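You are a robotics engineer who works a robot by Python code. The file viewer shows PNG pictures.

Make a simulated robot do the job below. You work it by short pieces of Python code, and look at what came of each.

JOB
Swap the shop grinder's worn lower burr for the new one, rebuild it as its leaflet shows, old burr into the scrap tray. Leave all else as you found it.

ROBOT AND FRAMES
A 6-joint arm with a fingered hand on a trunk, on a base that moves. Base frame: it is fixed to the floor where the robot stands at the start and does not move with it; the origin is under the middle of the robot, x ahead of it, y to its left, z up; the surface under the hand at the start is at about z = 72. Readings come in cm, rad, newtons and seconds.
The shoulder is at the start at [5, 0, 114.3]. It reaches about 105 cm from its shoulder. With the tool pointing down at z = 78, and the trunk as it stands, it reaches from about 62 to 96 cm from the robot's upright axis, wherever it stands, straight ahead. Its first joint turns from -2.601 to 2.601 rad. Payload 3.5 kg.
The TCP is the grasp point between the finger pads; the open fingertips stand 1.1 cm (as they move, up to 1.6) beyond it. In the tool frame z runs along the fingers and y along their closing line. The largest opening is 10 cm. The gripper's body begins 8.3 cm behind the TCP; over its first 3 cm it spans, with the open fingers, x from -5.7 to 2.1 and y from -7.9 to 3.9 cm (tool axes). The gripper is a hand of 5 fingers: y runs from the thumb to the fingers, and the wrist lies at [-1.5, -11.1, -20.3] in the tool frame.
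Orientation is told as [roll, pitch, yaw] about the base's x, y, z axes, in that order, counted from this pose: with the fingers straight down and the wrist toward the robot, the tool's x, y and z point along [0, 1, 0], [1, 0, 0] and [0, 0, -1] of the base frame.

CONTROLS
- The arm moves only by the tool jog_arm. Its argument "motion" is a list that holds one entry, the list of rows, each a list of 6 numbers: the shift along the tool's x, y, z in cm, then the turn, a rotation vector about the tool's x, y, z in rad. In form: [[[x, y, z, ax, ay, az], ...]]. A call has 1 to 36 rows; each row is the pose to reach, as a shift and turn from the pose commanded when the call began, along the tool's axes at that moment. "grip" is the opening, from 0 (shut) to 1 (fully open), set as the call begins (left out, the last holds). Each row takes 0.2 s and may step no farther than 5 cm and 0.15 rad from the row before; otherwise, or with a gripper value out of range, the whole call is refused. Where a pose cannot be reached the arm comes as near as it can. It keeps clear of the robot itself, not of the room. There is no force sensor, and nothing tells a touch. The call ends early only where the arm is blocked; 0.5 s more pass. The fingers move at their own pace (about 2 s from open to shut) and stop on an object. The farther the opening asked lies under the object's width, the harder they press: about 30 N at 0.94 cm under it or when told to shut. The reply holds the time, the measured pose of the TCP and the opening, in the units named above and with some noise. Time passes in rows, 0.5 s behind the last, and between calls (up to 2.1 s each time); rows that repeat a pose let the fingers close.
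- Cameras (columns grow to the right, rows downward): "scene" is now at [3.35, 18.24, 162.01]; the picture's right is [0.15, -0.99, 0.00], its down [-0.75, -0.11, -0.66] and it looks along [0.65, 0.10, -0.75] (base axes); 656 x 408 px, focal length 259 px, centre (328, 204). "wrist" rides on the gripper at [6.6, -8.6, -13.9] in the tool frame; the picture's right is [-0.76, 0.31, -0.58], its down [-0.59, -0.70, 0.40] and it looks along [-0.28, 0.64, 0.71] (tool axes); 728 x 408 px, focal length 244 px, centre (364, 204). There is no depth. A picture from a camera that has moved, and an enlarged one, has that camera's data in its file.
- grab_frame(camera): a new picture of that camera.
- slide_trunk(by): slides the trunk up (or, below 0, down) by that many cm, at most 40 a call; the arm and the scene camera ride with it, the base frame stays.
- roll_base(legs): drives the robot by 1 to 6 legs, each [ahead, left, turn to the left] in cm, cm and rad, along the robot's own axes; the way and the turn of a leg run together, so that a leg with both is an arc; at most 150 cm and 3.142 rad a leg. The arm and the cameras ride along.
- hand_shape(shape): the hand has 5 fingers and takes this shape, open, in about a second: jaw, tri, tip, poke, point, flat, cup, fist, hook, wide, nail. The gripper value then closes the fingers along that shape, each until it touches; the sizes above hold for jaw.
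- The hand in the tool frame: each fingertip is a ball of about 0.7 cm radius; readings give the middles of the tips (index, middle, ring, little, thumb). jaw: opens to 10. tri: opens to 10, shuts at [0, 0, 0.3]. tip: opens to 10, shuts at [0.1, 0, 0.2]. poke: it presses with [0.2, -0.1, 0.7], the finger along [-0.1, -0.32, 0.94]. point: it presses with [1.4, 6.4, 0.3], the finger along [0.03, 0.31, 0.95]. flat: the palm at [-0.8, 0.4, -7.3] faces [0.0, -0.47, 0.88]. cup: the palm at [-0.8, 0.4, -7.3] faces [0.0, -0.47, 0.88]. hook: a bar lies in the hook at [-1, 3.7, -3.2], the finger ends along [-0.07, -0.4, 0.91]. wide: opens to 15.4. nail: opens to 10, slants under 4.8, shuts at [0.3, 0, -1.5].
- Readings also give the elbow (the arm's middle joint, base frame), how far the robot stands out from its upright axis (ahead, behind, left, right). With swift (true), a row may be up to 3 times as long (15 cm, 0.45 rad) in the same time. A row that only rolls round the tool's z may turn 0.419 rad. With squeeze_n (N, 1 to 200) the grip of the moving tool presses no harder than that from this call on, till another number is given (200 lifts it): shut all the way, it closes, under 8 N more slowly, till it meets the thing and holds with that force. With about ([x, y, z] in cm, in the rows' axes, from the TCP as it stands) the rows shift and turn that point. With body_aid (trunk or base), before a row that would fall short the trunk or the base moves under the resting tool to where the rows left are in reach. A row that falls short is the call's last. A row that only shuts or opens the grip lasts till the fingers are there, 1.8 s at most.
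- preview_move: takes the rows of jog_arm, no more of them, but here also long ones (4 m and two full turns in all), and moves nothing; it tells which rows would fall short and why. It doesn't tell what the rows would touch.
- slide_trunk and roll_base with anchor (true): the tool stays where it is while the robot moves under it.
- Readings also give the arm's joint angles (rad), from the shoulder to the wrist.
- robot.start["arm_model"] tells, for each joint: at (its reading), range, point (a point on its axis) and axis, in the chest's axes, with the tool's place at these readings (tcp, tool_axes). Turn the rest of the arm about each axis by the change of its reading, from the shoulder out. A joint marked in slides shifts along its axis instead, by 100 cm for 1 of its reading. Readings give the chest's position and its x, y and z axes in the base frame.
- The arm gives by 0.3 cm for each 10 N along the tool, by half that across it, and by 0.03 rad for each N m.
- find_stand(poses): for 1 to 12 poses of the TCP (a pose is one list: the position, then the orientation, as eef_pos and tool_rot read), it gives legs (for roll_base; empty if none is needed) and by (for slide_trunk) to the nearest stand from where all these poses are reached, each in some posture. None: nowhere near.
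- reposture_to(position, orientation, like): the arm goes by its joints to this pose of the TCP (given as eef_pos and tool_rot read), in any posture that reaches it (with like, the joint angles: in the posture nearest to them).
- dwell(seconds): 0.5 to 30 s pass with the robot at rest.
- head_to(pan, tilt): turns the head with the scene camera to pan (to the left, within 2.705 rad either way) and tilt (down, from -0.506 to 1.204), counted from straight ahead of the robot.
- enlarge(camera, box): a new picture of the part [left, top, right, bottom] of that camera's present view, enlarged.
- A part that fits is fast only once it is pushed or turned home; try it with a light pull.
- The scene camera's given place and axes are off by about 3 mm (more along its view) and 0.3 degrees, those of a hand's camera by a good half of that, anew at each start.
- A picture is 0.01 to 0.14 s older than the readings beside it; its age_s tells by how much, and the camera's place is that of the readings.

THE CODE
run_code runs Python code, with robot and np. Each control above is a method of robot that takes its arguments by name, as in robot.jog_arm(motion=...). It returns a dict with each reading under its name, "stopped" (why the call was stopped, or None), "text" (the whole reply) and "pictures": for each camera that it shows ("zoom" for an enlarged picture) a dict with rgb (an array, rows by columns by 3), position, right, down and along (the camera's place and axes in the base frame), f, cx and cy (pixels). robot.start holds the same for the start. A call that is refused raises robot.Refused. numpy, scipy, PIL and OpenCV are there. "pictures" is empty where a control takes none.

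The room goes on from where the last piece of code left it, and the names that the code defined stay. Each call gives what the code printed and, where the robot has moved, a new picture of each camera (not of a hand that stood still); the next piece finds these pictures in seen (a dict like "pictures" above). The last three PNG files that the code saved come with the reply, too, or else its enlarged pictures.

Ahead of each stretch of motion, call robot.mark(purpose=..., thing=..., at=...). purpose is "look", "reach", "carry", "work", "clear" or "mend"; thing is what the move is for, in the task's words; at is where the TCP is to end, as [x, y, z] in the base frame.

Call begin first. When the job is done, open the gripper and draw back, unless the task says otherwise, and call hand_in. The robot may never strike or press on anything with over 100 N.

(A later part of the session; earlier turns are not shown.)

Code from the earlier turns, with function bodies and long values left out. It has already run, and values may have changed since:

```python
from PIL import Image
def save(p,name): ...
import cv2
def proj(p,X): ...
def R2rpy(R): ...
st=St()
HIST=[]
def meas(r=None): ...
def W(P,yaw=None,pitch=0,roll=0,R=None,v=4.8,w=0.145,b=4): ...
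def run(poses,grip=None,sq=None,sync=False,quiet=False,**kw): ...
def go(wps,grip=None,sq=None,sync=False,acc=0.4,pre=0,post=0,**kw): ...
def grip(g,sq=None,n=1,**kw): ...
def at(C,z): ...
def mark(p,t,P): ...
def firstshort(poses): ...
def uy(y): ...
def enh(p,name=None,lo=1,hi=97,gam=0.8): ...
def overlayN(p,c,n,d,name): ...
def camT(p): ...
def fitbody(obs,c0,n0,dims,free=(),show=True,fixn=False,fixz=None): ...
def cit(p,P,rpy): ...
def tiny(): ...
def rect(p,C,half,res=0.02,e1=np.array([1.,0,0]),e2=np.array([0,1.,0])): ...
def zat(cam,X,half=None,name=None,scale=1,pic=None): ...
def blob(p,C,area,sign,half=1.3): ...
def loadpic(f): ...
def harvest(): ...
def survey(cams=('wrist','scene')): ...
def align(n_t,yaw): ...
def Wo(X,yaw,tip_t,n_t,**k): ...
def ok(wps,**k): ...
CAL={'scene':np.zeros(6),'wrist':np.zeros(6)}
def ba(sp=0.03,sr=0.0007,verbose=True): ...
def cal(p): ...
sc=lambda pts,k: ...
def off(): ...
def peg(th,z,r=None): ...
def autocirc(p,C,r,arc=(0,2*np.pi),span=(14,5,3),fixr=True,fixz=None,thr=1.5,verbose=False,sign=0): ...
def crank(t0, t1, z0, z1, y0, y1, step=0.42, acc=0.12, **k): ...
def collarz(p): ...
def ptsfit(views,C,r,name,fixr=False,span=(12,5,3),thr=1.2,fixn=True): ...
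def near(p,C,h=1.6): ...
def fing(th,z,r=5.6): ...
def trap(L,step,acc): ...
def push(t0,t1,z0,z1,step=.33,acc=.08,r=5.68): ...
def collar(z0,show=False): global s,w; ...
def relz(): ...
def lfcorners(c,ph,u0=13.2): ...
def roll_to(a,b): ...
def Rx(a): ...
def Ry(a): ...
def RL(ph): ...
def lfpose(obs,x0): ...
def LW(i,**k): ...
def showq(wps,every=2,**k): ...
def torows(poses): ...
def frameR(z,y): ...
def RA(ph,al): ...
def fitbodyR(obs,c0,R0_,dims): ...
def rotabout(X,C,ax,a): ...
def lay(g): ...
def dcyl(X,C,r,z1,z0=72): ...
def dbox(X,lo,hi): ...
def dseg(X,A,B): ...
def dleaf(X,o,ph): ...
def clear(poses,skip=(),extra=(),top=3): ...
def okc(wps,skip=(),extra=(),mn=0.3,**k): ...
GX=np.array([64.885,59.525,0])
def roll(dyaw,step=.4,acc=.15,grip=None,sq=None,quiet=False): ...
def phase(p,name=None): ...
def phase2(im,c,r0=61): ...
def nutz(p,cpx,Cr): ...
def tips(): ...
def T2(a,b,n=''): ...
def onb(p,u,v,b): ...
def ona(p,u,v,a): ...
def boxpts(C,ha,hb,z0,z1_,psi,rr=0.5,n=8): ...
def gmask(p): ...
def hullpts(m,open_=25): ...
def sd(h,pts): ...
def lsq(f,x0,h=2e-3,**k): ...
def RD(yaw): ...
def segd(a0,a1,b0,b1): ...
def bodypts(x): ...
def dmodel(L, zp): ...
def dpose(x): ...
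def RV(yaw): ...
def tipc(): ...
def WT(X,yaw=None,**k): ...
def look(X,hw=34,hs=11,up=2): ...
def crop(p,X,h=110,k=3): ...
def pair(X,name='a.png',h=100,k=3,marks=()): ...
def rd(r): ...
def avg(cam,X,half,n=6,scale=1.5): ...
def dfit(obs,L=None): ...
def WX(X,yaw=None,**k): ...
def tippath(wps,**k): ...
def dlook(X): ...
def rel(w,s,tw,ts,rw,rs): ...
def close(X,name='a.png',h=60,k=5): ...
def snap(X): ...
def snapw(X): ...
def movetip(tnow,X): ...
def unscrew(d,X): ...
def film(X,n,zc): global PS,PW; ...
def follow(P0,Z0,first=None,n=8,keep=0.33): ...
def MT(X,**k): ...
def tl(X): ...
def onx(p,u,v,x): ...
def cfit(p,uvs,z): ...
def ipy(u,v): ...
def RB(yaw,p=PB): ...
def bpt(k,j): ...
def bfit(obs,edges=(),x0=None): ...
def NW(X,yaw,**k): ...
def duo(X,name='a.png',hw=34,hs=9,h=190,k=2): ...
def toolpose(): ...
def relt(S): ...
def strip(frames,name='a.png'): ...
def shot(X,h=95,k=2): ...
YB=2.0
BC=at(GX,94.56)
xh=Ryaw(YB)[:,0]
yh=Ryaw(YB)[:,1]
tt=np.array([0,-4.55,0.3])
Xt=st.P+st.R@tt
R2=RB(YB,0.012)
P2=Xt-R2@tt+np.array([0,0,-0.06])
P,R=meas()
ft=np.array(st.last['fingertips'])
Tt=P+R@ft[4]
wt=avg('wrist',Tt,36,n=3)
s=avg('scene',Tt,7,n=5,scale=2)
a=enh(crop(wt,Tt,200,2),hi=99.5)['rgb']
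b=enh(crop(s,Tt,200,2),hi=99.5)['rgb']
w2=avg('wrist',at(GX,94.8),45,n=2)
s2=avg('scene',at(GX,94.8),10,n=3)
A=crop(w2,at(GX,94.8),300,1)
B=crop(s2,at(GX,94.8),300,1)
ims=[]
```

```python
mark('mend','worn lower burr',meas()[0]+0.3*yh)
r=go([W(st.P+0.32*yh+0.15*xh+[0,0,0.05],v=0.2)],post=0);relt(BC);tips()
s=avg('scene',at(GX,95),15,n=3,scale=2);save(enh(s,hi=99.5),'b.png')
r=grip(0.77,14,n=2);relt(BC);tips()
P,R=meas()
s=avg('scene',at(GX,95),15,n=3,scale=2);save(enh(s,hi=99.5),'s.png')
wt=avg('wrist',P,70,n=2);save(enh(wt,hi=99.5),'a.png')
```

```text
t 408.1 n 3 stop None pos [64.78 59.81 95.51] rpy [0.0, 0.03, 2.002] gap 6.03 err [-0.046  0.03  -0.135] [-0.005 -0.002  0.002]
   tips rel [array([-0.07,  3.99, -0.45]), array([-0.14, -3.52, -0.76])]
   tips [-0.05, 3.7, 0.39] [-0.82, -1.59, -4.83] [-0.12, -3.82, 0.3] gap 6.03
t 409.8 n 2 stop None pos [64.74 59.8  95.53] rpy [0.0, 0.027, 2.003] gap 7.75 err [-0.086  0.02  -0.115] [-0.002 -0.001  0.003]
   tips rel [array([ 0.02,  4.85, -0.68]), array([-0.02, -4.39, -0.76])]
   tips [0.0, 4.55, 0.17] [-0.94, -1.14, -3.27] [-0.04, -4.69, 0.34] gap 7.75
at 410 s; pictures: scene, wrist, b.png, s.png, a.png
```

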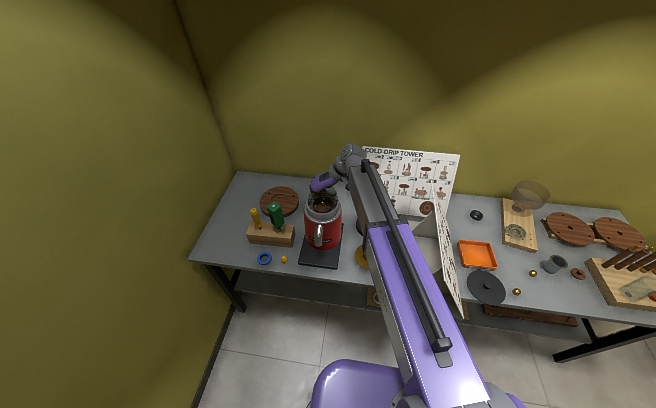

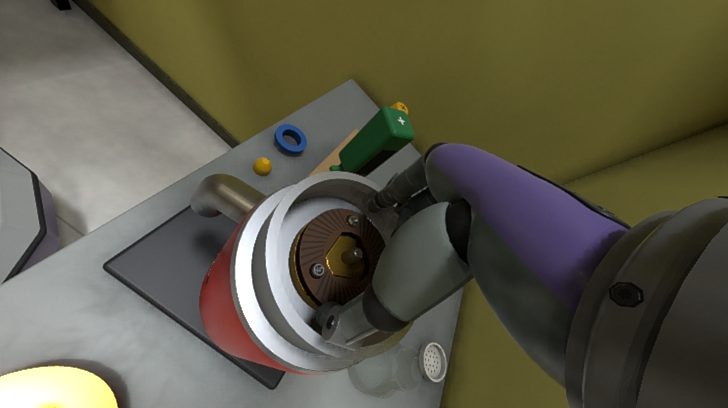

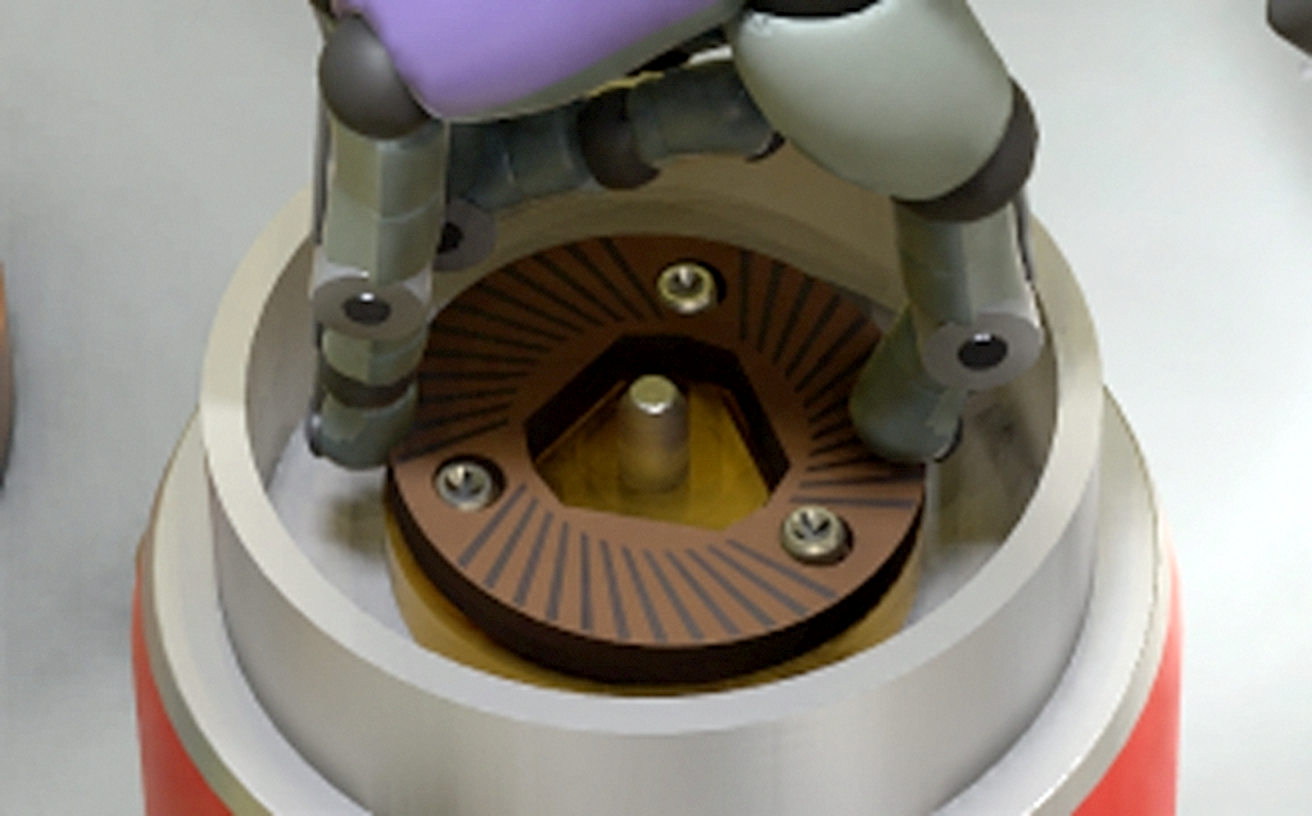

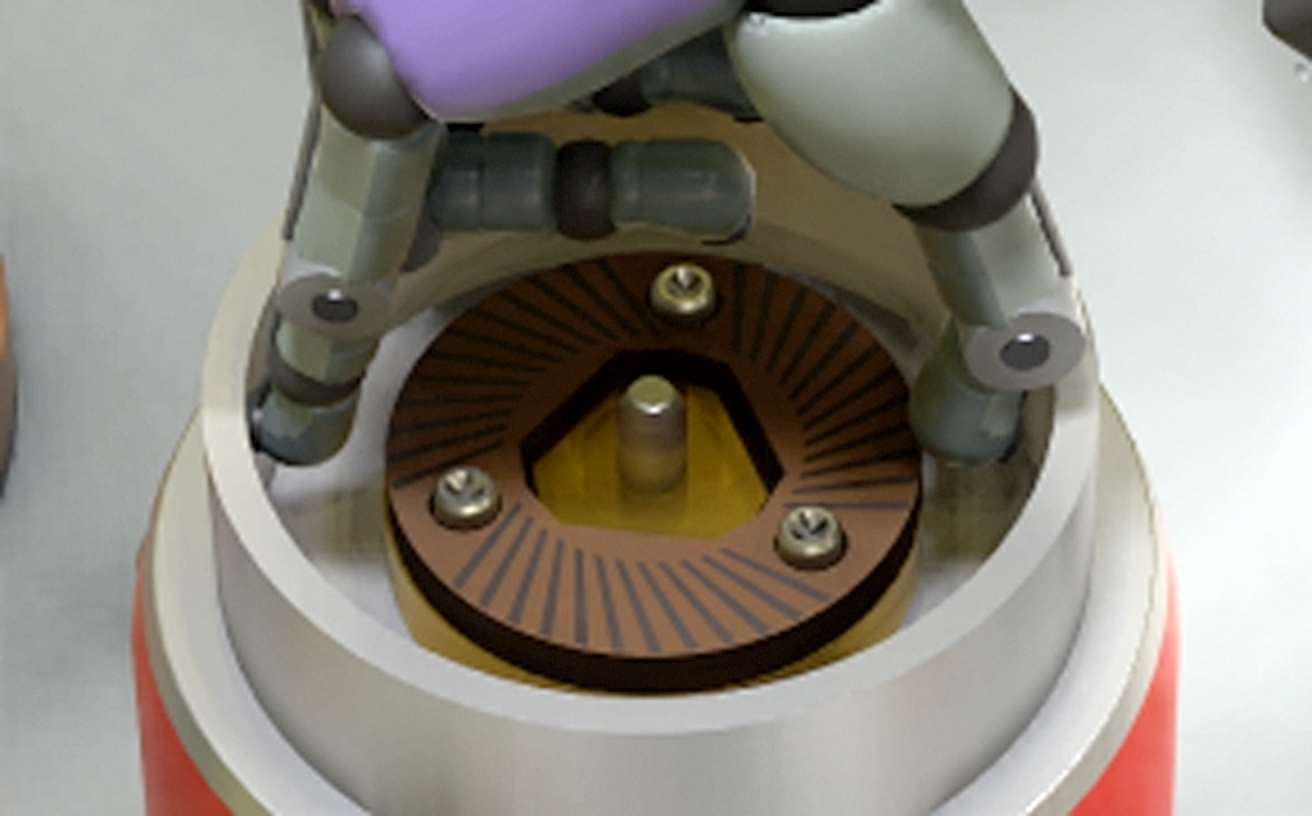

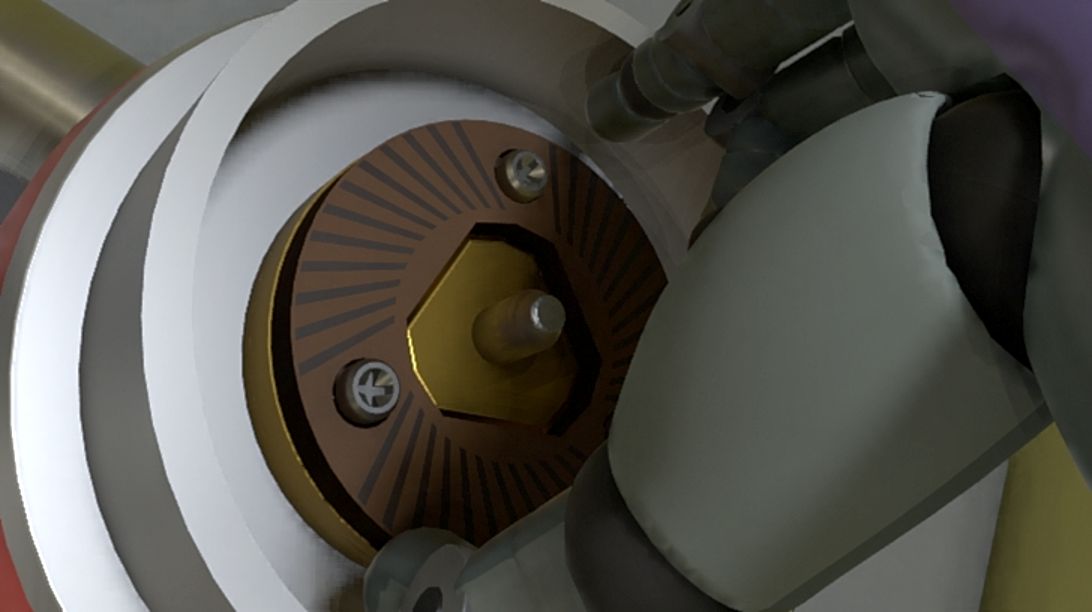

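```python
P,R=meas();ft=np.array(st.last['fingertips']);Ti=P+R@ft[0];Tt=P+R@ft[4]
def ov(p,balls=(),rings=(),pts=(),k=1):
    im=enh(p,hi=99.5)['rgb'].copy()
    for X,r in balls:
        d=X-p['position'];d=d/np.linalg.norm(d);e1=np.cross(d,[0,0,1.]);e1/=np.linalg.norm(e1);e2=np.cross(d,e1)
        for t in np.linspace(0,2*np.pi,40):
            u,v=proj(p,X+r*(np.cos(t)*e1+np.sin(t)*e2));cv2.circle(im,(int(round(u)),int(round(v))),1,(255,0,0),-1)
        u,v=proj(p,X);cv2.circle(im,(int(round(u)),int(round(v))),2,(255,0,0),-1)
    for X,r in rings:
        for t in np.linspace(0,2*np.pi,int(20+r*16)):
            u,v=proj(p,X+r*uy(t));cv2.circle(im,(int(round(u)),int(round(v))),1,(0,255,0),-1)
    for X in pts:
        u,v=proj(p,X);cv2.circle(im,(int(round(u)),int(round(v))),2,(0,255,255),-1)
    return im
s=avg('scene',at(GX,95),14,n=4,scale=2);w=avg('wrist',at(GX,94.9),85,n=2,scale=2)
rg=[(BC,3.75),(at(GX,95.9),5.5),(at(GX,95.78),0.35)]+[(at(GX,94.96)+2.8*uy(a),0.35) for a in (0.276,-1.827,2.361)]
Image.fromarray(ov(s,[(Ti,.7),(Tt,.7)],rg)).save('s.png');Image.fromarray(ov(w,[(Ti,.7),(Tt,.7)],rg)).save('a.png')
print(CAL);print([(np.round(h[2],2).tolist(),h[4],h[5]) for h in HIST if np.linalg.norm(h[2][:2]-GX[:2])<1.5 and h[2][2]<100 and h[4]>5 and h[5]>200])
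```

```text
{'scene': array([-0.001,  0.102,  0.018,  0.004,  0.001,  0.001]), 'wrist': array([ 0.033,  0.188,  0.039, -0.001, -0.001,  0.   ])}
[([65.04, 59.47, 95.7], 5.14, 220.0), ([64.86, 59.39, 97.56], 7.75, 320.5), ([64.89, 59.62, 95.21], 6.93, 321.9), ([65.07, 59.43, 94.77], 6.96, 323.4), ([64.86, 59.57, 94.88], 6.61, 324.4), ([64.73, 59.64, 97.24], 7.52, 400.0), ([64.9, 59.76, 95.36], 7.52, 401.0), ([64.85, 59.77, 94.99], 7.61, 402.1), ([64.94, 59.66, 94.76], 7.67, 402.9), ([64.84, 59.76, 94.39], 7.82, 403.7), ([64.86, 59.86, 94.58], 7.87, 404.5), ([64.83, 59.68, 94.55], 6.74, 406.1), ([65.03, 59.8, 95.48], 6.44, 407.3), ([64.78, 59.81, 95.51], 6.03, 408.1), ([64.74, 59.8, 95.53], 7.75, 409.8)]
at 410 s; pictures: s.png, a.png
```

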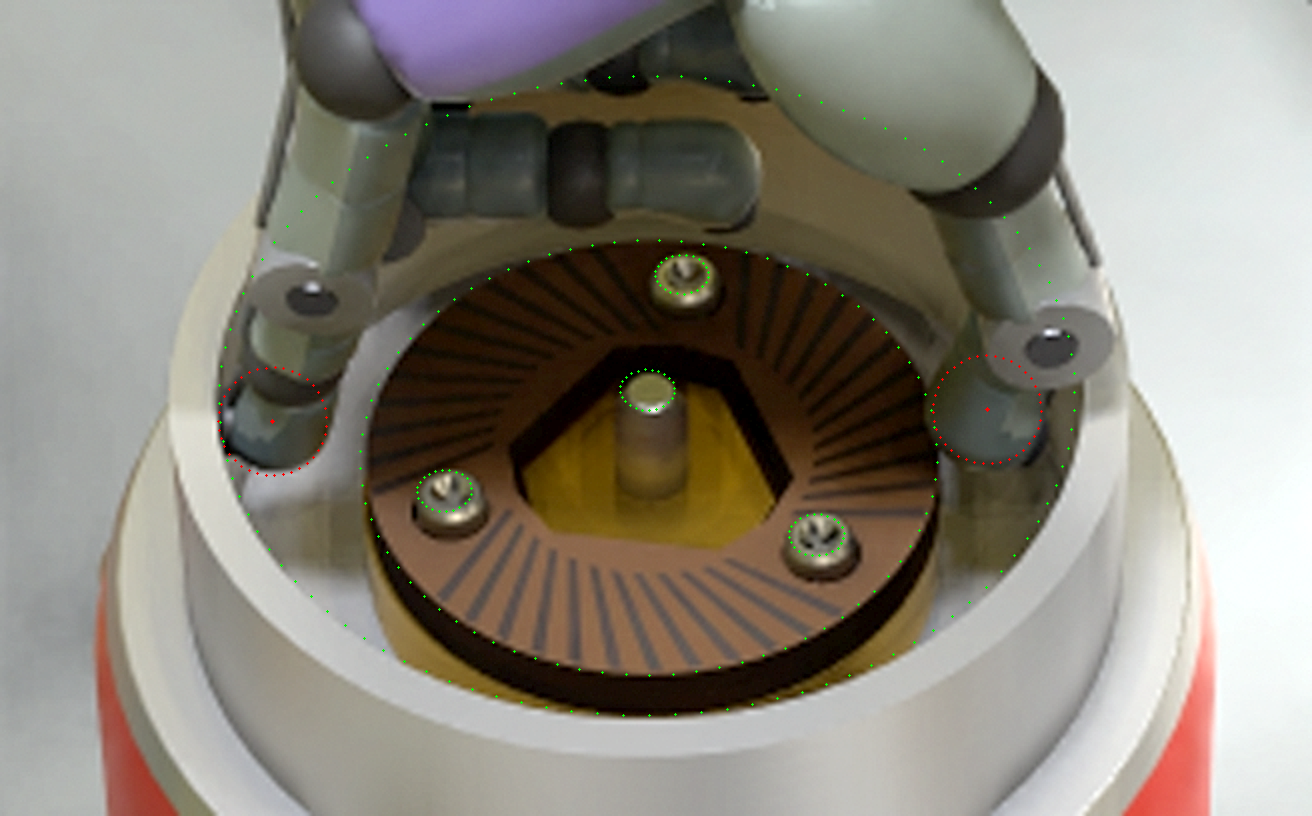

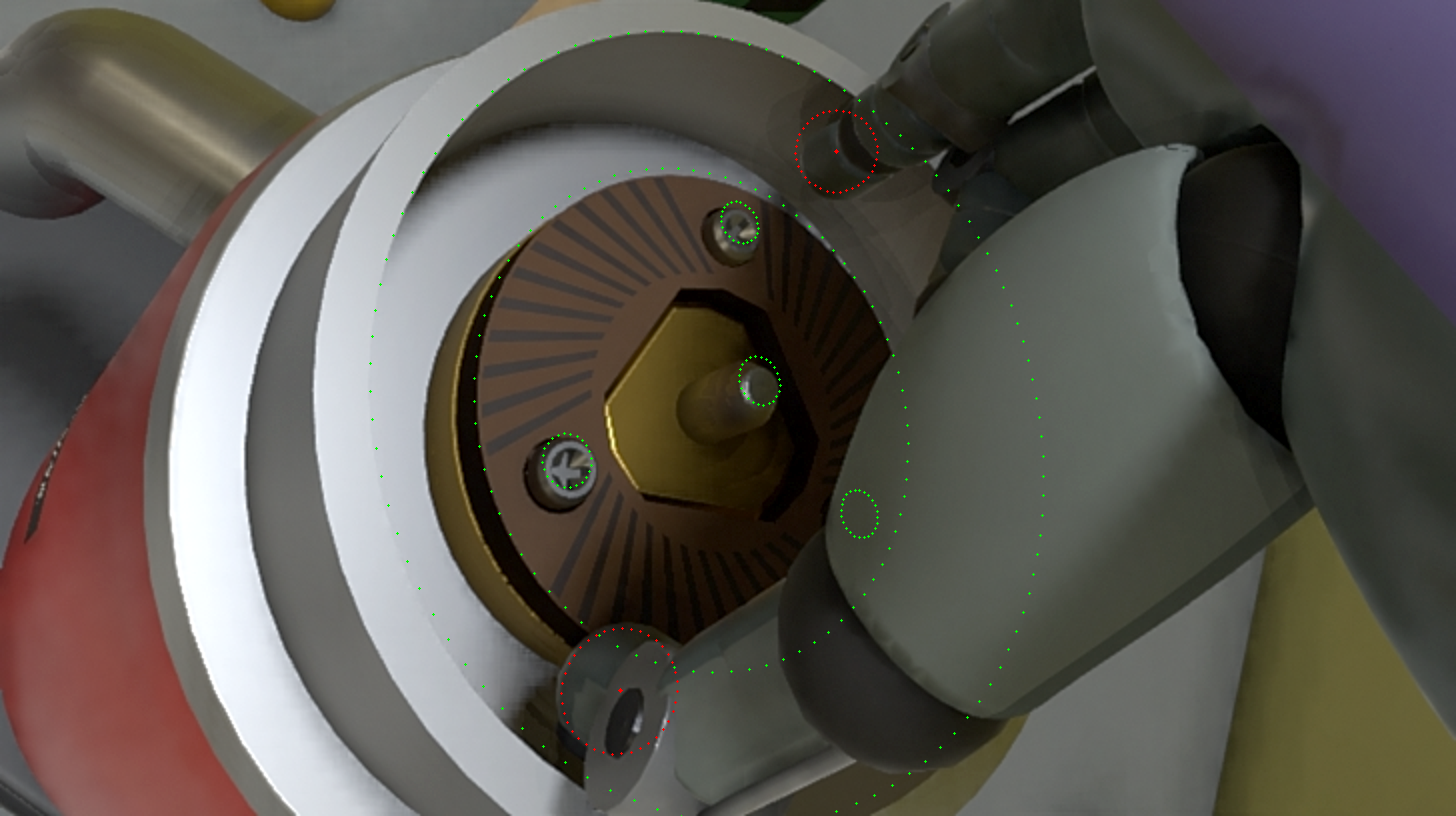

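```python
for h in HIST:
    if 316<h[5]<400: print(h[5],np.round(h[0]-GX,2),np.round(h[2]-GX,2),np.round(R2rpy(h[3]),3),h[4])
```

```text
316.3 [-8.17 16.55 91.57] [-8.23 16.49 91.52] [-0.132  0.028  1.2  ] 3.01
320.5 [ 0.08 -0.08 97.65] [-0.03 -0.13 97.56] [-0.004  0.003  1.998] 7.75
321.9 [ 0.15  0.07 95.09] [ 0.    0.09 95.21] [-0.002  0.064  1.999] 6.93
323.4 [ 0.15  0.07 94.44] [ 0.18 -0.09 94.77] [-0.006  0.056  1.999] 6.96
324.4 [ 0.15  0.07 94.44] [-0.03  0.05 94.88] [-0.003  0.06   1.999] 6.61
326.3 [ 0.15  0.07 96.74] [ 0.    0.47 96.69] [-0.002  0.068  1.996] 4.18
330.2 [ 0.15  0.07 99.94] [ 0.08  0.15 99.98] [0.001 0.074 1.999] 0.01
334.2 [-0.84 -2.58 96.78] [-1.01 -2.57 96.82] [0.002 0.072 0.769] 2.19
335.5 [-0.7  -2.49 95.04] [-0.84 -2.41 95.25] [0.002 0.038 0.767] 2.19
336.5 [-0.7  -2.49 94.59] [-0.8  -2.39 95.21] [0.003 0.028 0.769] 2.44
337.7 [-0.7  -2.49 94.89] [-0.7  -2.34 95.06] [0.002 0.034 0.767] 1.12
339.5 [-0.7  -2.49 95.64] [-0.9  -2.7  95.64] [-0.     0.043  0.768] 0.01
341.4 [-0.7  -2.49 99.14] [-0.87 -2.45 99.2 ] [0.003 0.043 0.769] 0.01
346.5 [ 2.81  0.73 96.  ] [ 2.8   0.73 96.02] [0.001 0.001 1.599] 2.03
347.8 [ 2.94  0.69 93.78] [ 2.88  0.8  93.89] [-0.001  0.041  1.517] 2.07
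348.3 [ 2.93  0.57 93.56] [ 2.83  0.77 93.91] [-0.001  0.038  1.515] 2.06
350.4 [ 2.93  0.57 93.56] [ 2.89  0.77 93.76] [-0.001  0.041  1.517] 0.18
351.6 [ 2.93  0.57 94.61] [ 2.73  0.48 94.34] [0.003 0.042 1.516] 0.0
354.2 [ 3.22  0.5  93.55] [ 3.11  0.61 93.86] [ 0.    -0.001  1.515] 1.94
355.3 [ 3.22  0.5  93.55] [ 3.16  0.55 93.74] [-0.002  0.002  1.514] 0.5
356.5 [ 3.22  0.5  94.95] [ 3.08  0.45 94.82] [-0.003  0.003  1.514] 0.0
357.8 [ 1.28 -1.11 98.2 ] [ 1.09 -0.96 98.07] [-0.001  0.006  1.42 ] 0.0
361.2 [-0.55 -2.74 96.5 ] [-0.84 -2.91 97.09] [0.    0.018 1.307] 2.0
363.4 [-0.55 -2.74 96.2 ] [-0.68 -2.62 96.19] [0.    0.001 1.309] 2.04
367.5 [-0.52 -2.84 95.58] [-0.62 -2.84 95.41] [0.    0.001 1.309] 2.04
370.8 [-0.52 -2.84 95.58] [-0.61 -2.84 95.43] [0.    0.001 1.309] 1.6
372.1 [-0.52 -2.84 95.08] [-0.62 -2.75 95.26] [-0.002  0.001  1.309] 1.21
373.8 [-0.52 -2.84 95.63] [-0.62 -2.81 95.58] [0.    0.002 1.309] 0.0
375.1 [-0.52 -2.84 95.88] [-0.72 -2.78 95.77] [0.    0.001 1.309] 0.61
376.3 [-0.4  -2.78 94.85] [-0.44 -2.8  95.26] [-0.002 -0.001  1.308] 0.75
377.9 [-0.4  -2.78 94.85] [-0.54 -2.77 95.38] [-0.002  0.001  1.308] 0.01
379.4 [-0.4  -2.78 96.1 ] [-0.52 -2.7  96.03] [-0.002  0.001  1.309] 0.01
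380.8 [-0.5  -2.76 96.  ] [-0.59 -2.7  95.97] [0.    0.001 1.309] 0.59
382.1 [-0.5  -2.76 94.85] [-0.62 -2.74 95.22] [-0.002 -0.001  1.308] 0.65
383.2 [-0.5  -2.76 96.1 ] [-0.57 -2.75 95.95] [-0.002  0.001  1.309] 0.34
384.4 [-0.5  -2.76 96.  ] [-0.62 -2.81 95.96] [0.    0.001 1.309] 0.0
385.4 [-0.5  -2.76 96.  ] [-0.61 -2.8  95.95] [0.    0.001 1.309] 0.26
386.5 [-0.5  -2.76 94.7 ] [-0.69 -2.85 95.32] [-0.002  0.001  1.308] 0.54
387.4 [-0.5  -2.76 95.65] [-0.5  -2.6  95.56] [0.    0.002 1.309] 0.02
388.2 [-0.5  -2.76 95.95] [-0.61 -2.57 96.06] [-0.002  0.001  1.309] 0.17
388.9 [-0.5  -2.76 96.25] [-0.69 -2.7  96.21] [-0.002  0.001  1.309] 0.42
390.5 [-0.41 -2.75 94.85] [-0.62 -2.67 95.48] [-0.002  0.001  1.308] 1.04
391.2 [-0.41 -2.75 95.7 ] [-0.45 -2.66 95.59] [0.    0.002 1.309] 0.85
391.9 [-0.41 -2.75 96.05] [-0.42 -2.64 95.9 ] [-0.002  0.001  1.309] 0.48
393.1 [-0.48 -2.78 96.  ] [-0.62 -2.71 95.96] [0.    0.001 1.309] 0.58
394.5 [-0.48 -2.78 94.85] [-0.62 -2.77 95.21] [-0.002 -0.001  1.308] 0.69
395.0 [-0.48 -2.78 94.85] [-0.62 -2.77 95.22] [-0.002 -0.001  1.308] 0.63
395.9 [-0.48 -2.78 95.7 ] [-0.59 -2.8  95.7 ] [0.    0.001 1.309] 0.41
396.6 [-0.48 -2.78 96.05] [-0.66 -2.66 95.99] [-0.002  0.001  1.309] 0.51
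397.5 [-0.47 -2.74 97.9 ] [-0.59 -2.73 97.85] [-0.001  0.001  1.318] 0.43
at 410 s; pictures: none, as the robot has not moved
```

```python
for h in HIST:
    if 215<h[5]<317 and h[2][2]>108: print(h[5],np.round(h[0][:2]-GX[:2],2),round(h[0][2],2),round(h[2][2],2),round(h[2][2]-h[0][2],2),np.round(R2rpy(h[3])[2],3),h[4])
```

```text
240.0 [-1.98  1.97] 116.3 116.23 -0.07 1.2 3.03
241.0 [-1.59  1.99] 113.99 113.89 -0.1 1.199 3.03
242.2 [-1.68  2.04] 112.86 113.23 0.37 1.2 3.04
250.2 [-0.4  -2.66] 114.53 114.39 -0.14 1.199 2.83
251.2 [-0.39 -2.56] 113.12 113.52 0.4 1.199 2.83
251.6 [-0.39 -2.56] 113.16 113.27 0.11 1.199 2.83
252.4 [-0.39 -2.56] 112.91 113.14 0.23 1.199 2.83
260.1 [-0.39 -2.56] 113.15 113.59 0.44 1.199 2.97
261.0 [-0.39 -2.56] 113.37 113.6 0.23 1.199 2.95
261.8 [-0.39 -2.56] 113.38 113.59 0.21 1.199 2.95
264.7 [-0.39 -2.56] 117.3 117.02 -0.28 1.199 2.95
266.2 [-0.55 -2.19] 113.03 113.58 0.55 1.2 2.95
269.4 [-0.55 -2.19] 113.13 113.48 0.35 1.199 3.01
270.3 [-0.55 -2.19] 113.13 113.48 0.35 1.201 2.98
271.2 [-0.55 -2.19] 113.13 113.48 0.35 1.201 2.98
273.6 [-0.55 -2.19] 115.6 115.54 -0.06 1.199 2.89
275.0 [3.08 1.33] 114.37 114.23 -0.14 1.199 2.87
282.3 [3.19 1.4 ] 113.29 113.32 0.03 1.199 2.92
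284.6 [3.19 1.4 ] 112.75 113.12 0.37 1.198 2.94
286.0 [3.19 1.4 ] 112.82 113.31 0.49 1.2 2.94
287.2 [3.19 1.4 ] 113.01 113.45 0.44 1.2 2.94
288.4 [3.19 1.4 ] 113.15 113.53 0.38 1.199 2.97
289.6 [3.19 1.4 ] 113.23 113.53 0.3 1.199 2.97
290.8 [3.19 1.4 ] 113.23 113.53 0.3 1.199 2.97
293.4 [-1.49  2.61] 114.33 114.44 0.11 1.199 3.04
296.1 [-1.85  2.25] 112.74 113.36 0.62 1.2 2.99
297.3 [-1.85  2.25] 113.06 113.38 0.32 1.199 2.99
298.5 [-1.85  2.25] 113.08 113.38 0.3 1.199 2.99
300.3 [-1.63  2.49] 114.22 114.35 0.13 1.199 2.98
300.9 [-1.71  2.41] 113.7 113.67 -0.03 1.199 2.98
303.3 [-1.75  2.34] 112.76 113.04 0.28 1.198 3.08
304.5 [-1.75  2.34] 112.76 113.09 0.33 1.199 3.04
305.7 [-1.75  2.34] 112.79 113.43 0.64 1.198 3.04
306.9 [-1.75  2.34] 113.13 113.47 0.34 1.2 3.01
308.1 [-1.75  2.34] 113.17 113.53 0.36 1.2 3.01
309.3 [-1.75  2.34] 113.23 113.55 0.32 1.199 3.01
310.5 [-1.75  2.34] 113.25 113.53 0.28 1.199 3.02
at 410 s; pictures: none, as the robot has not moved
```

```python
import linecache,os,glob
ks=[k for k in linecache.cache if not k.endswith('.py') or 'site-packages' not in k]
f=bfit.__code__.co_filename;print(f,len(ks),ks[-5:])
import re
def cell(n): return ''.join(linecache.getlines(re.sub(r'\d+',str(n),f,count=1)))
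n0=int(re.search(r'\d+',f).group())
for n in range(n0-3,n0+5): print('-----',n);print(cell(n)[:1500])
```

```text
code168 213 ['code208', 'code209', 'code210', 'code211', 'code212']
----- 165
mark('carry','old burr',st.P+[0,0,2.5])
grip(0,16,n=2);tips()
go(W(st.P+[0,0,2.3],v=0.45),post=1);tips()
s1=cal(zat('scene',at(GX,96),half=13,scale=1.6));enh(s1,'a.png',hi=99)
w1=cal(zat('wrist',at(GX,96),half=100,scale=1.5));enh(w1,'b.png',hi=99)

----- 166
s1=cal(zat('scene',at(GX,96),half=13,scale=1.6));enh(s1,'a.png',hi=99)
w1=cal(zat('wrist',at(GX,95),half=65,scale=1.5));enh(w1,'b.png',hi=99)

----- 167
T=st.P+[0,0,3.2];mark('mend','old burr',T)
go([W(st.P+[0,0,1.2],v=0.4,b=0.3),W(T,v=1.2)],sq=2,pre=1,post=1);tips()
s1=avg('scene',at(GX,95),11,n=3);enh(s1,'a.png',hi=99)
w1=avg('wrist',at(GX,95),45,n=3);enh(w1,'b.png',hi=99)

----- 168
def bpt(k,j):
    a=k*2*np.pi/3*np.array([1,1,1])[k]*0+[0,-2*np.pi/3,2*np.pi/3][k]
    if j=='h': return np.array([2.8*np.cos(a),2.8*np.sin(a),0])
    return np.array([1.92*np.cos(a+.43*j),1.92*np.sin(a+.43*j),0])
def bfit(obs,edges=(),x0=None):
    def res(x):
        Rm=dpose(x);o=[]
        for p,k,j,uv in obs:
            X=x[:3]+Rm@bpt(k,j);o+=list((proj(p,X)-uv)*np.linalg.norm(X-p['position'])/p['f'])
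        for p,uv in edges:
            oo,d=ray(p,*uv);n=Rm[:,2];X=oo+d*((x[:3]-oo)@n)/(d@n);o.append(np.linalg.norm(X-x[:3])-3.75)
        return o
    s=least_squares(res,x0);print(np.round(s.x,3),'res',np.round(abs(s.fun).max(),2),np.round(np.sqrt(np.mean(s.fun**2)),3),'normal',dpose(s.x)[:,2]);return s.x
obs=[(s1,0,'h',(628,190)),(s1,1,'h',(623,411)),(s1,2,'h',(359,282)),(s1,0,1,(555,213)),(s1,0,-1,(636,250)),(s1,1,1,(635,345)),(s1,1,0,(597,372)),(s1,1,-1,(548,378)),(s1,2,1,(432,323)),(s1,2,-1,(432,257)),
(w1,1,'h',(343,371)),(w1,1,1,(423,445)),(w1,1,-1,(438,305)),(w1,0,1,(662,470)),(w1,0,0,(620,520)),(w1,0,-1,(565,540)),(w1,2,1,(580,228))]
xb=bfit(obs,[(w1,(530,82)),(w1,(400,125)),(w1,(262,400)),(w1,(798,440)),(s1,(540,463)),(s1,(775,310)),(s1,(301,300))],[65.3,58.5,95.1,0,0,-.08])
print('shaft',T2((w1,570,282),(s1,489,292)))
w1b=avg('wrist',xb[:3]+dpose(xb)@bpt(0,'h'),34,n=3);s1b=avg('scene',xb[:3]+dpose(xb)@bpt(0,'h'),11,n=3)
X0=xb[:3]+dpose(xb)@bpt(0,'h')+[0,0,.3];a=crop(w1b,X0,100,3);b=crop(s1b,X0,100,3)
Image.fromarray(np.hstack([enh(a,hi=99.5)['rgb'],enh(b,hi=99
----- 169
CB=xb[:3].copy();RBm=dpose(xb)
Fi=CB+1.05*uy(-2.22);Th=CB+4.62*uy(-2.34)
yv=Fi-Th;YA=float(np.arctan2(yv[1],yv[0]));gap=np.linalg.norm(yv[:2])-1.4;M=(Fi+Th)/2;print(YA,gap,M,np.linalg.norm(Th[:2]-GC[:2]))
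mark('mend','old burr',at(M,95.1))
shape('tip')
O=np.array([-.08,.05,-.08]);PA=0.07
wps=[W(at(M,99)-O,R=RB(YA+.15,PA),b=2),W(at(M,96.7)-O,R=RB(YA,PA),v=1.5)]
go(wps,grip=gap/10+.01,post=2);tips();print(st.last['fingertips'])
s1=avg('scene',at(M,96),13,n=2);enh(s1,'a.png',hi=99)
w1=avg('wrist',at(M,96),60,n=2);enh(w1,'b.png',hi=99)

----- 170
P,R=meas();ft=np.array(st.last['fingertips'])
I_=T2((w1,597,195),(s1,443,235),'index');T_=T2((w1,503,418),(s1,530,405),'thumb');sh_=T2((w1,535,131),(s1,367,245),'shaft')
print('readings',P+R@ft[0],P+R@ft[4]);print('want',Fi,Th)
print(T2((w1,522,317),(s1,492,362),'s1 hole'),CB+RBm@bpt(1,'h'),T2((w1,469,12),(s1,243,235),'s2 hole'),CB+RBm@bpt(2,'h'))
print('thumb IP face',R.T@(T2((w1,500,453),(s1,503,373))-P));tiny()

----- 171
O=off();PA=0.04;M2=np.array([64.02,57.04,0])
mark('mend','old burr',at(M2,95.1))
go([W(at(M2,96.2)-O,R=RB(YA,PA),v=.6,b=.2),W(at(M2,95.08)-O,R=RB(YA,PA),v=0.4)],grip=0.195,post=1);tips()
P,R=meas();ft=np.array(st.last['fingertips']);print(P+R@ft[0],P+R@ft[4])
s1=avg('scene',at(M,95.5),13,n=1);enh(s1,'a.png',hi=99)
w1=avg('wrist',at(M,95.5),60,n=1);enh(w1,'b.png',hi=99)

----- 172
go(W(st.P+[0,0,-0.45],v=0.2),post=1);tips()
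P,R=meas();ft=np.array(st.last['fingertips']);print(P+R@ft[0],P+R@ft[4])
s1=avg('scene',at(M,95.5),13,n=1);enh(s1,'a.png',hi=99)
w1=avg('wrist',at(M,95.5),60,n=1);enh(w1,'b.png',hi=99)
at 410 s; pictures: none, as the robot has not moved
```

```python
mark('mend','worn lower burr',at(GX,94.2))
P1=st.P-0.17*yh
r=go([W(at(P1,95.1),R=RB(YB+0.02,0.03),v=0.4,b=0.2),W(at(P1,93.95),R=RB(YB-0.07,0.03),v=0.3)],grip=0.735,post=1);relt(BC);tips()
s=avg('scene',at(GX,95),15,n=3,scale=2);save(enh(s,hi=99.5),'s.png')
```

```text
t 411.7 n 7 stop None pos [64.7  59.61 94.37] rpy [-0.001, 0.056, 1.935] gap 7.42 err [-0.197 -0.016  0.42 ] [-0.024 -0.01   0.005]
   tips rel [array([0.23, 4.51, 0.74]), array([-0.13, -4.37,  0.22])]
   tips [0.09, 4.39, 0.3] [-0.85, -1.25, -3.23] [-0.27, -4.51, 0.28] gap 7.42
at 412 s; pictures: scene, wrist, s.png
```

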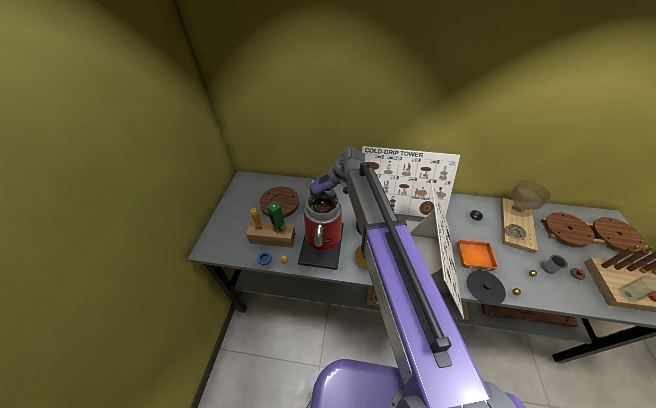

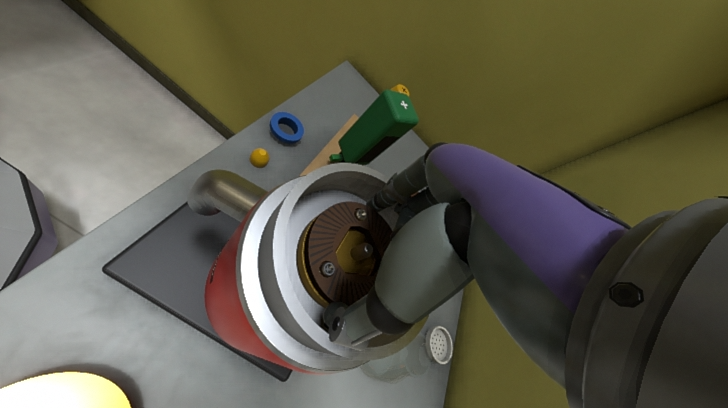

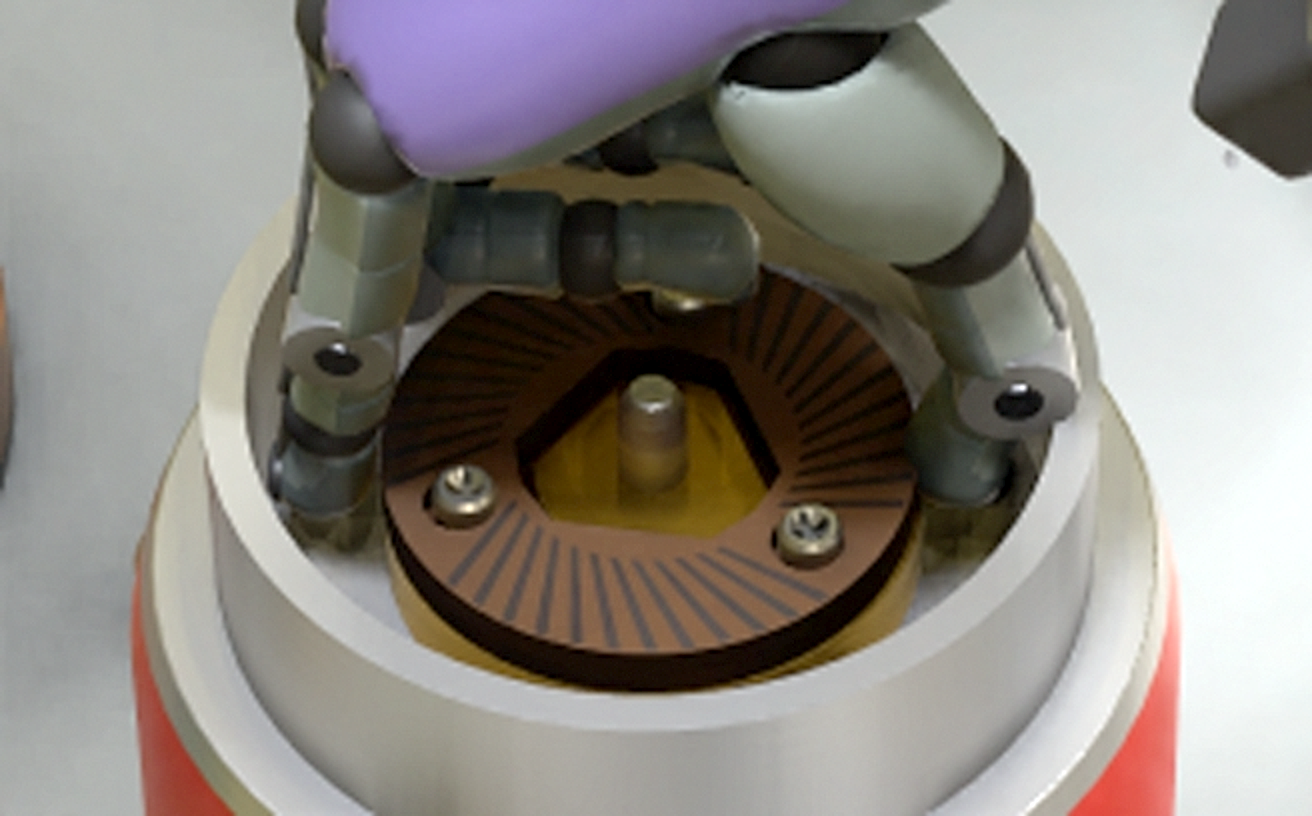

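```python
Xt=st.P+st.R@tt
R2=RB(YB+0.0,0.015);P2=at(st.P,0)+[0,0,(Xt-R2@tt)[2]-0.45]
r=go([W(P2,R=R2,v=0.2)],post=1);relt(BC);tips()
s=avg('scene',at(GX,95),15,n=3,scale=2);save(enh(s,hi=99.5),'s.png')
P,R=meas();ft=np.array(st.last['fingertips']);Ti=P+R@ft[0];Tt=P+R@ft[4]
wt=avg('wrist',Tt,55,n=2);save(enh(wt,hi=99.5),'a.png')
```

```text
t 412.7 n 4 stop None pos [64.69 59.68 94.43] rpy [-0.006, 0.06, 2.004] gap 7.42 err [-0.207  0.054  0.862] [-0.038 -0.024  0.004]
   tips rel [array([0.2 , 4.59, 0.69]), array([ 0.19, -4.33,  0.19])]
   tips [0.09, 4.39, 0.3] [-0.85, -1.25, -3.23] [0.08, -4.54, 0.33] gap 7.42
at 413 s; pictures: scene, wrist, s.png, a.png
```

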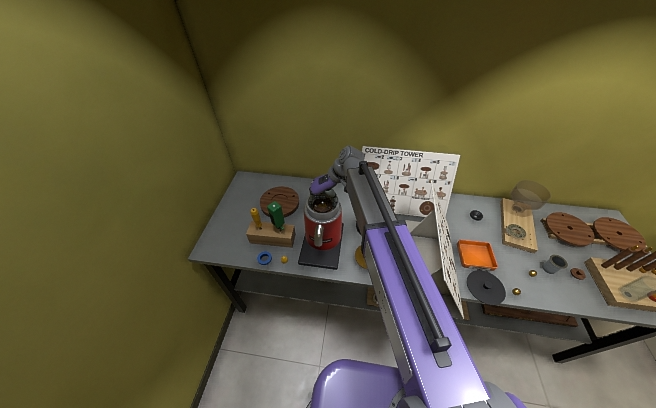

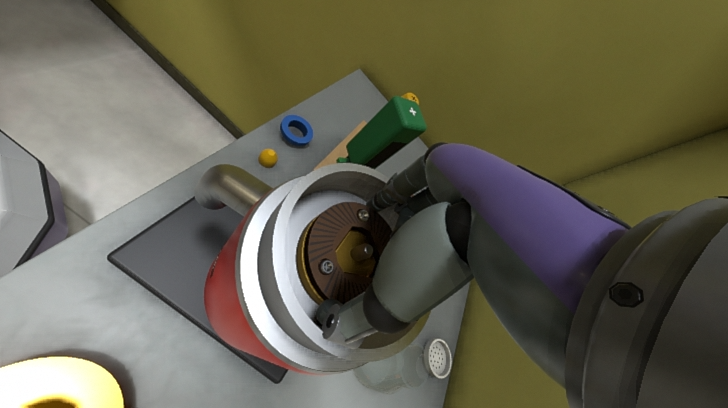

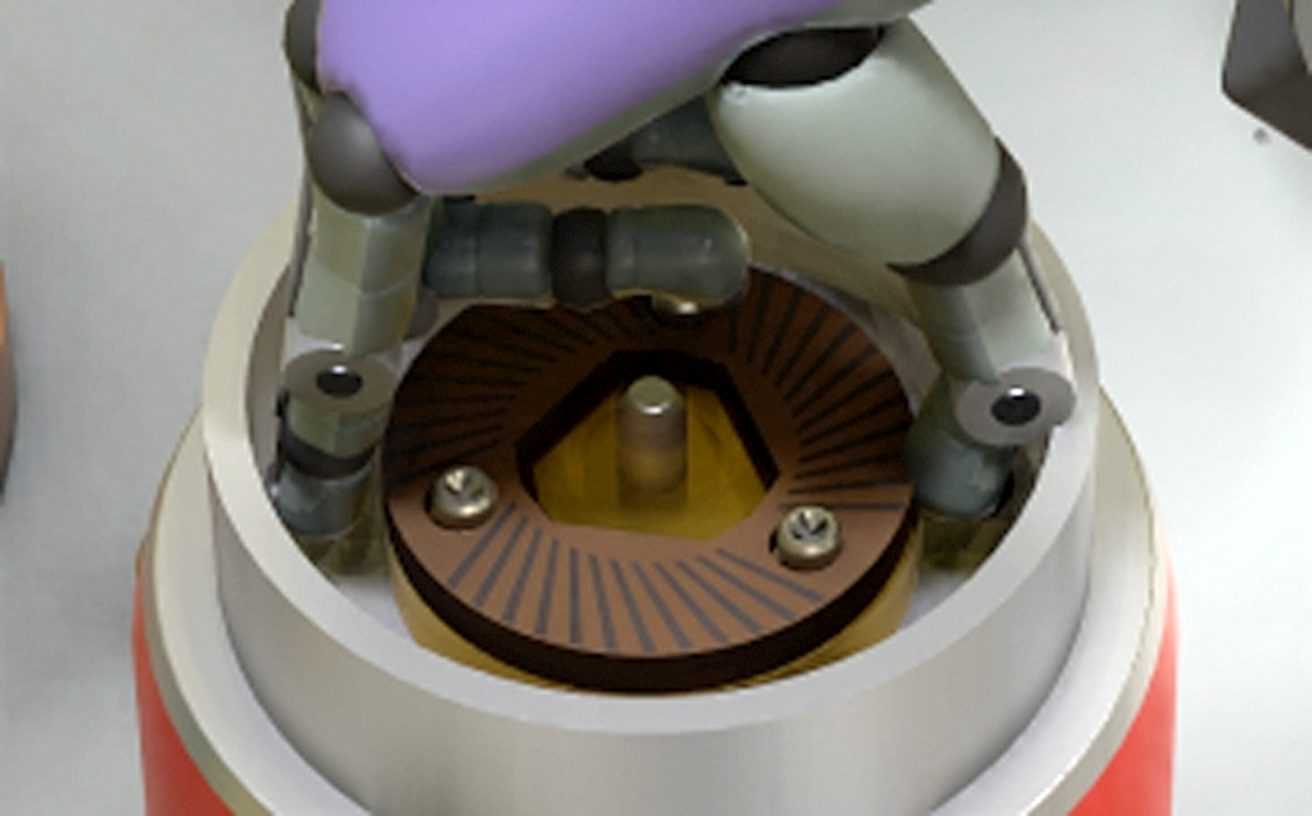

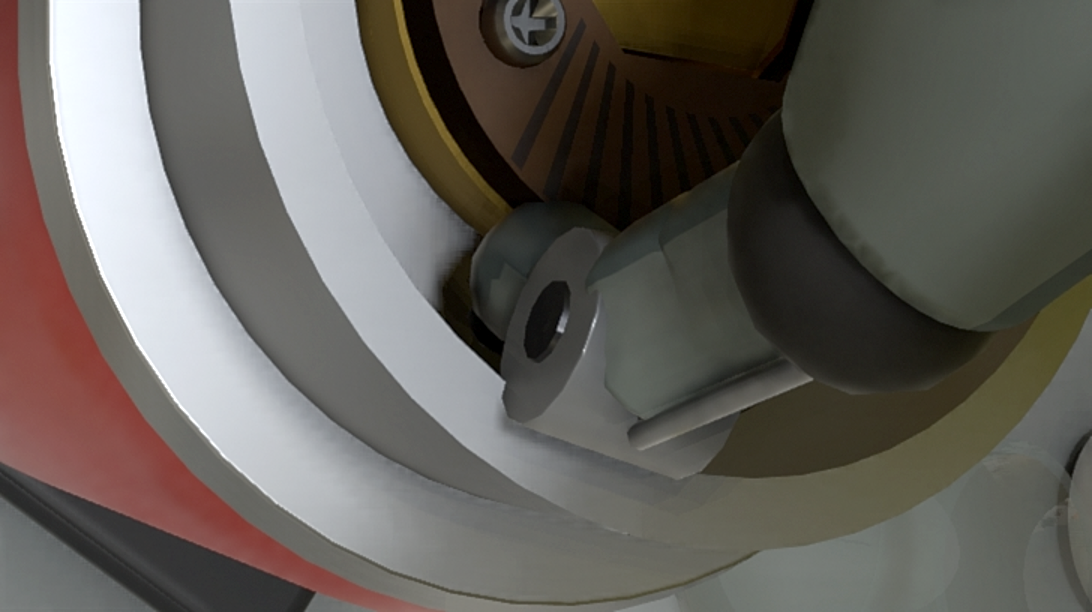

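```python
r=grip(0.0,12,n=1);relt(BC);tips()
s=avg('scene',at(GX,95),15,n=2,scale=2);save(enh(s,hi=99.5),'s.png')
```

```text
t 413.7 n 1 stop None pos [64.6  59.71 94.22] rpy [-0.007, 0.055, 1.996] gap 6.74 err [-0.297  0.084  0.652] [-0.034 -0.023 -0.004]
   tips rel [array([0.19, 4.19, 0.89]), array([ 0.05, -4.2 ,  0.31])]
   tips [0.01, 3.93, 0.33] [-0.89, -1.38, -3.53] [-0.13, -4.48, 0.22] gap 6.74
at 414 s; pictures: scene, wrist, s.png
```

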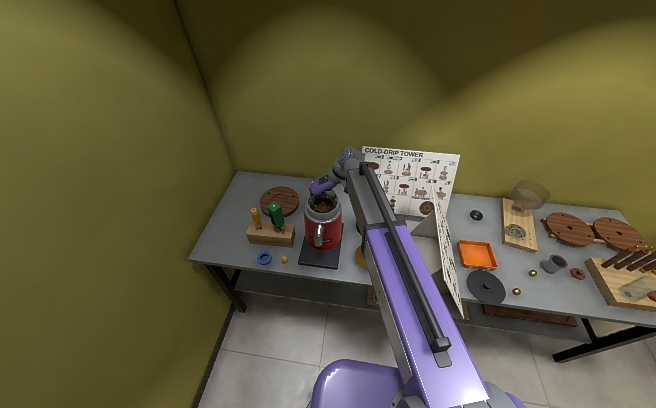

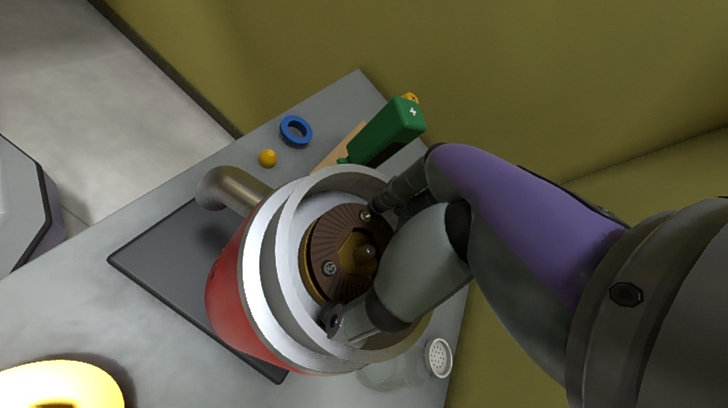

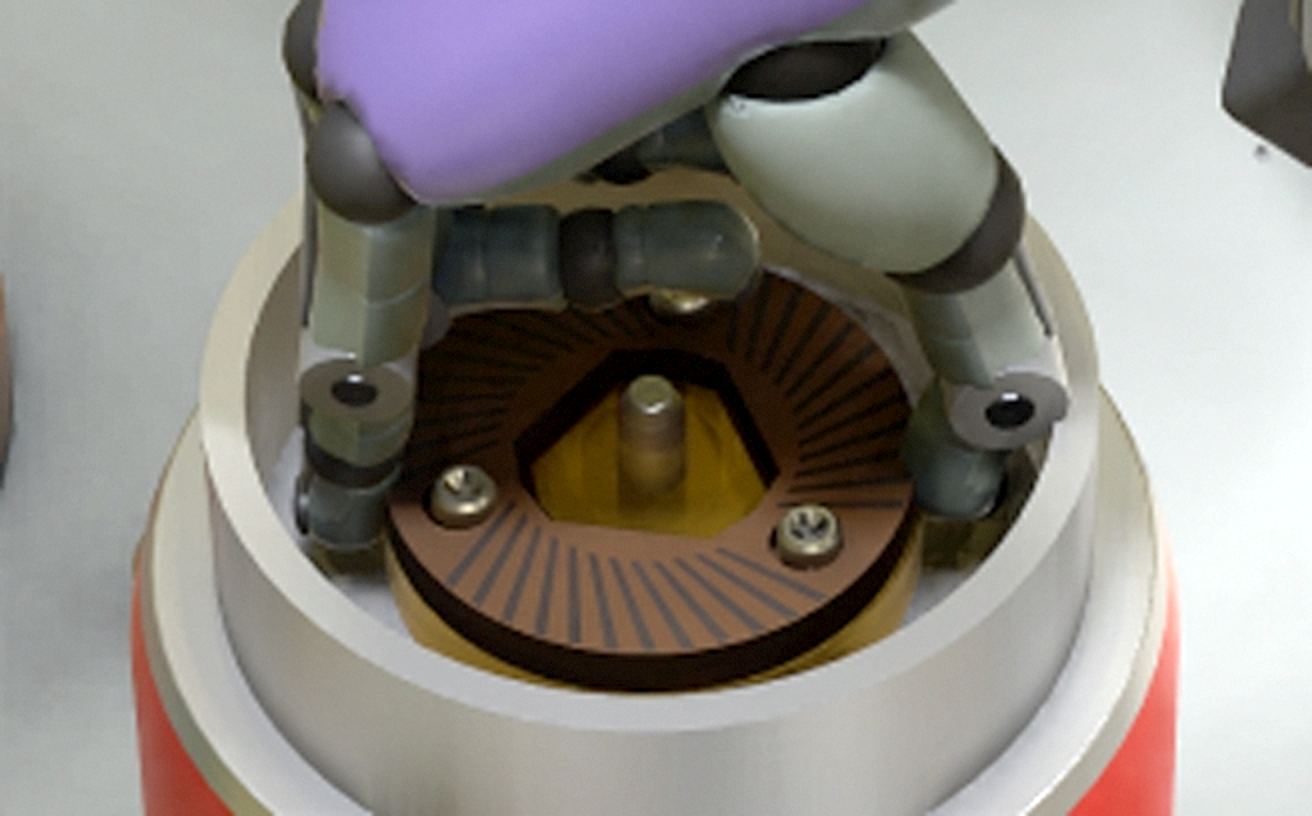

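```python
C=np.array([64.78,59.67,0]);R2=RB(YB-0.003,0.04)
mark('carry','worn lower burr',at(C,95.6))
r=run([(at(C,94.3),RB(YB,0.035)),(at(C,95.05),R2),(at(C,95.65),R2)]);relt(BC);tips()
s=avg('scene',at(GX,95),15,n=2,scale=2);save(enh(s,hi=99.5),'s.png')
P,R=meas();wt=avg('wrist',P,70,n=2);save(enh(wt,hi=99.5),'a.png')
```

```text
t 414.8 n 3 stop None pos [64.63 59.82 95.43] rpy [0.004, 0.04, 1.998] gap 6.39 err [-0.15  0.15 -0.22] [-0.002  0.004  0.001]
   tips rel [array([ 0.24,  4.06, -0.3 ]), array([ 0.1 , -3.48, -0.71])]
   tips [0.13, 3.71, 0.42] [-0.8, -1.64, -4.71] [-0.01, -3.84, 0.31] gap 6.39
at 415 s; pictures: scene, wrist, s.png, a.png
```

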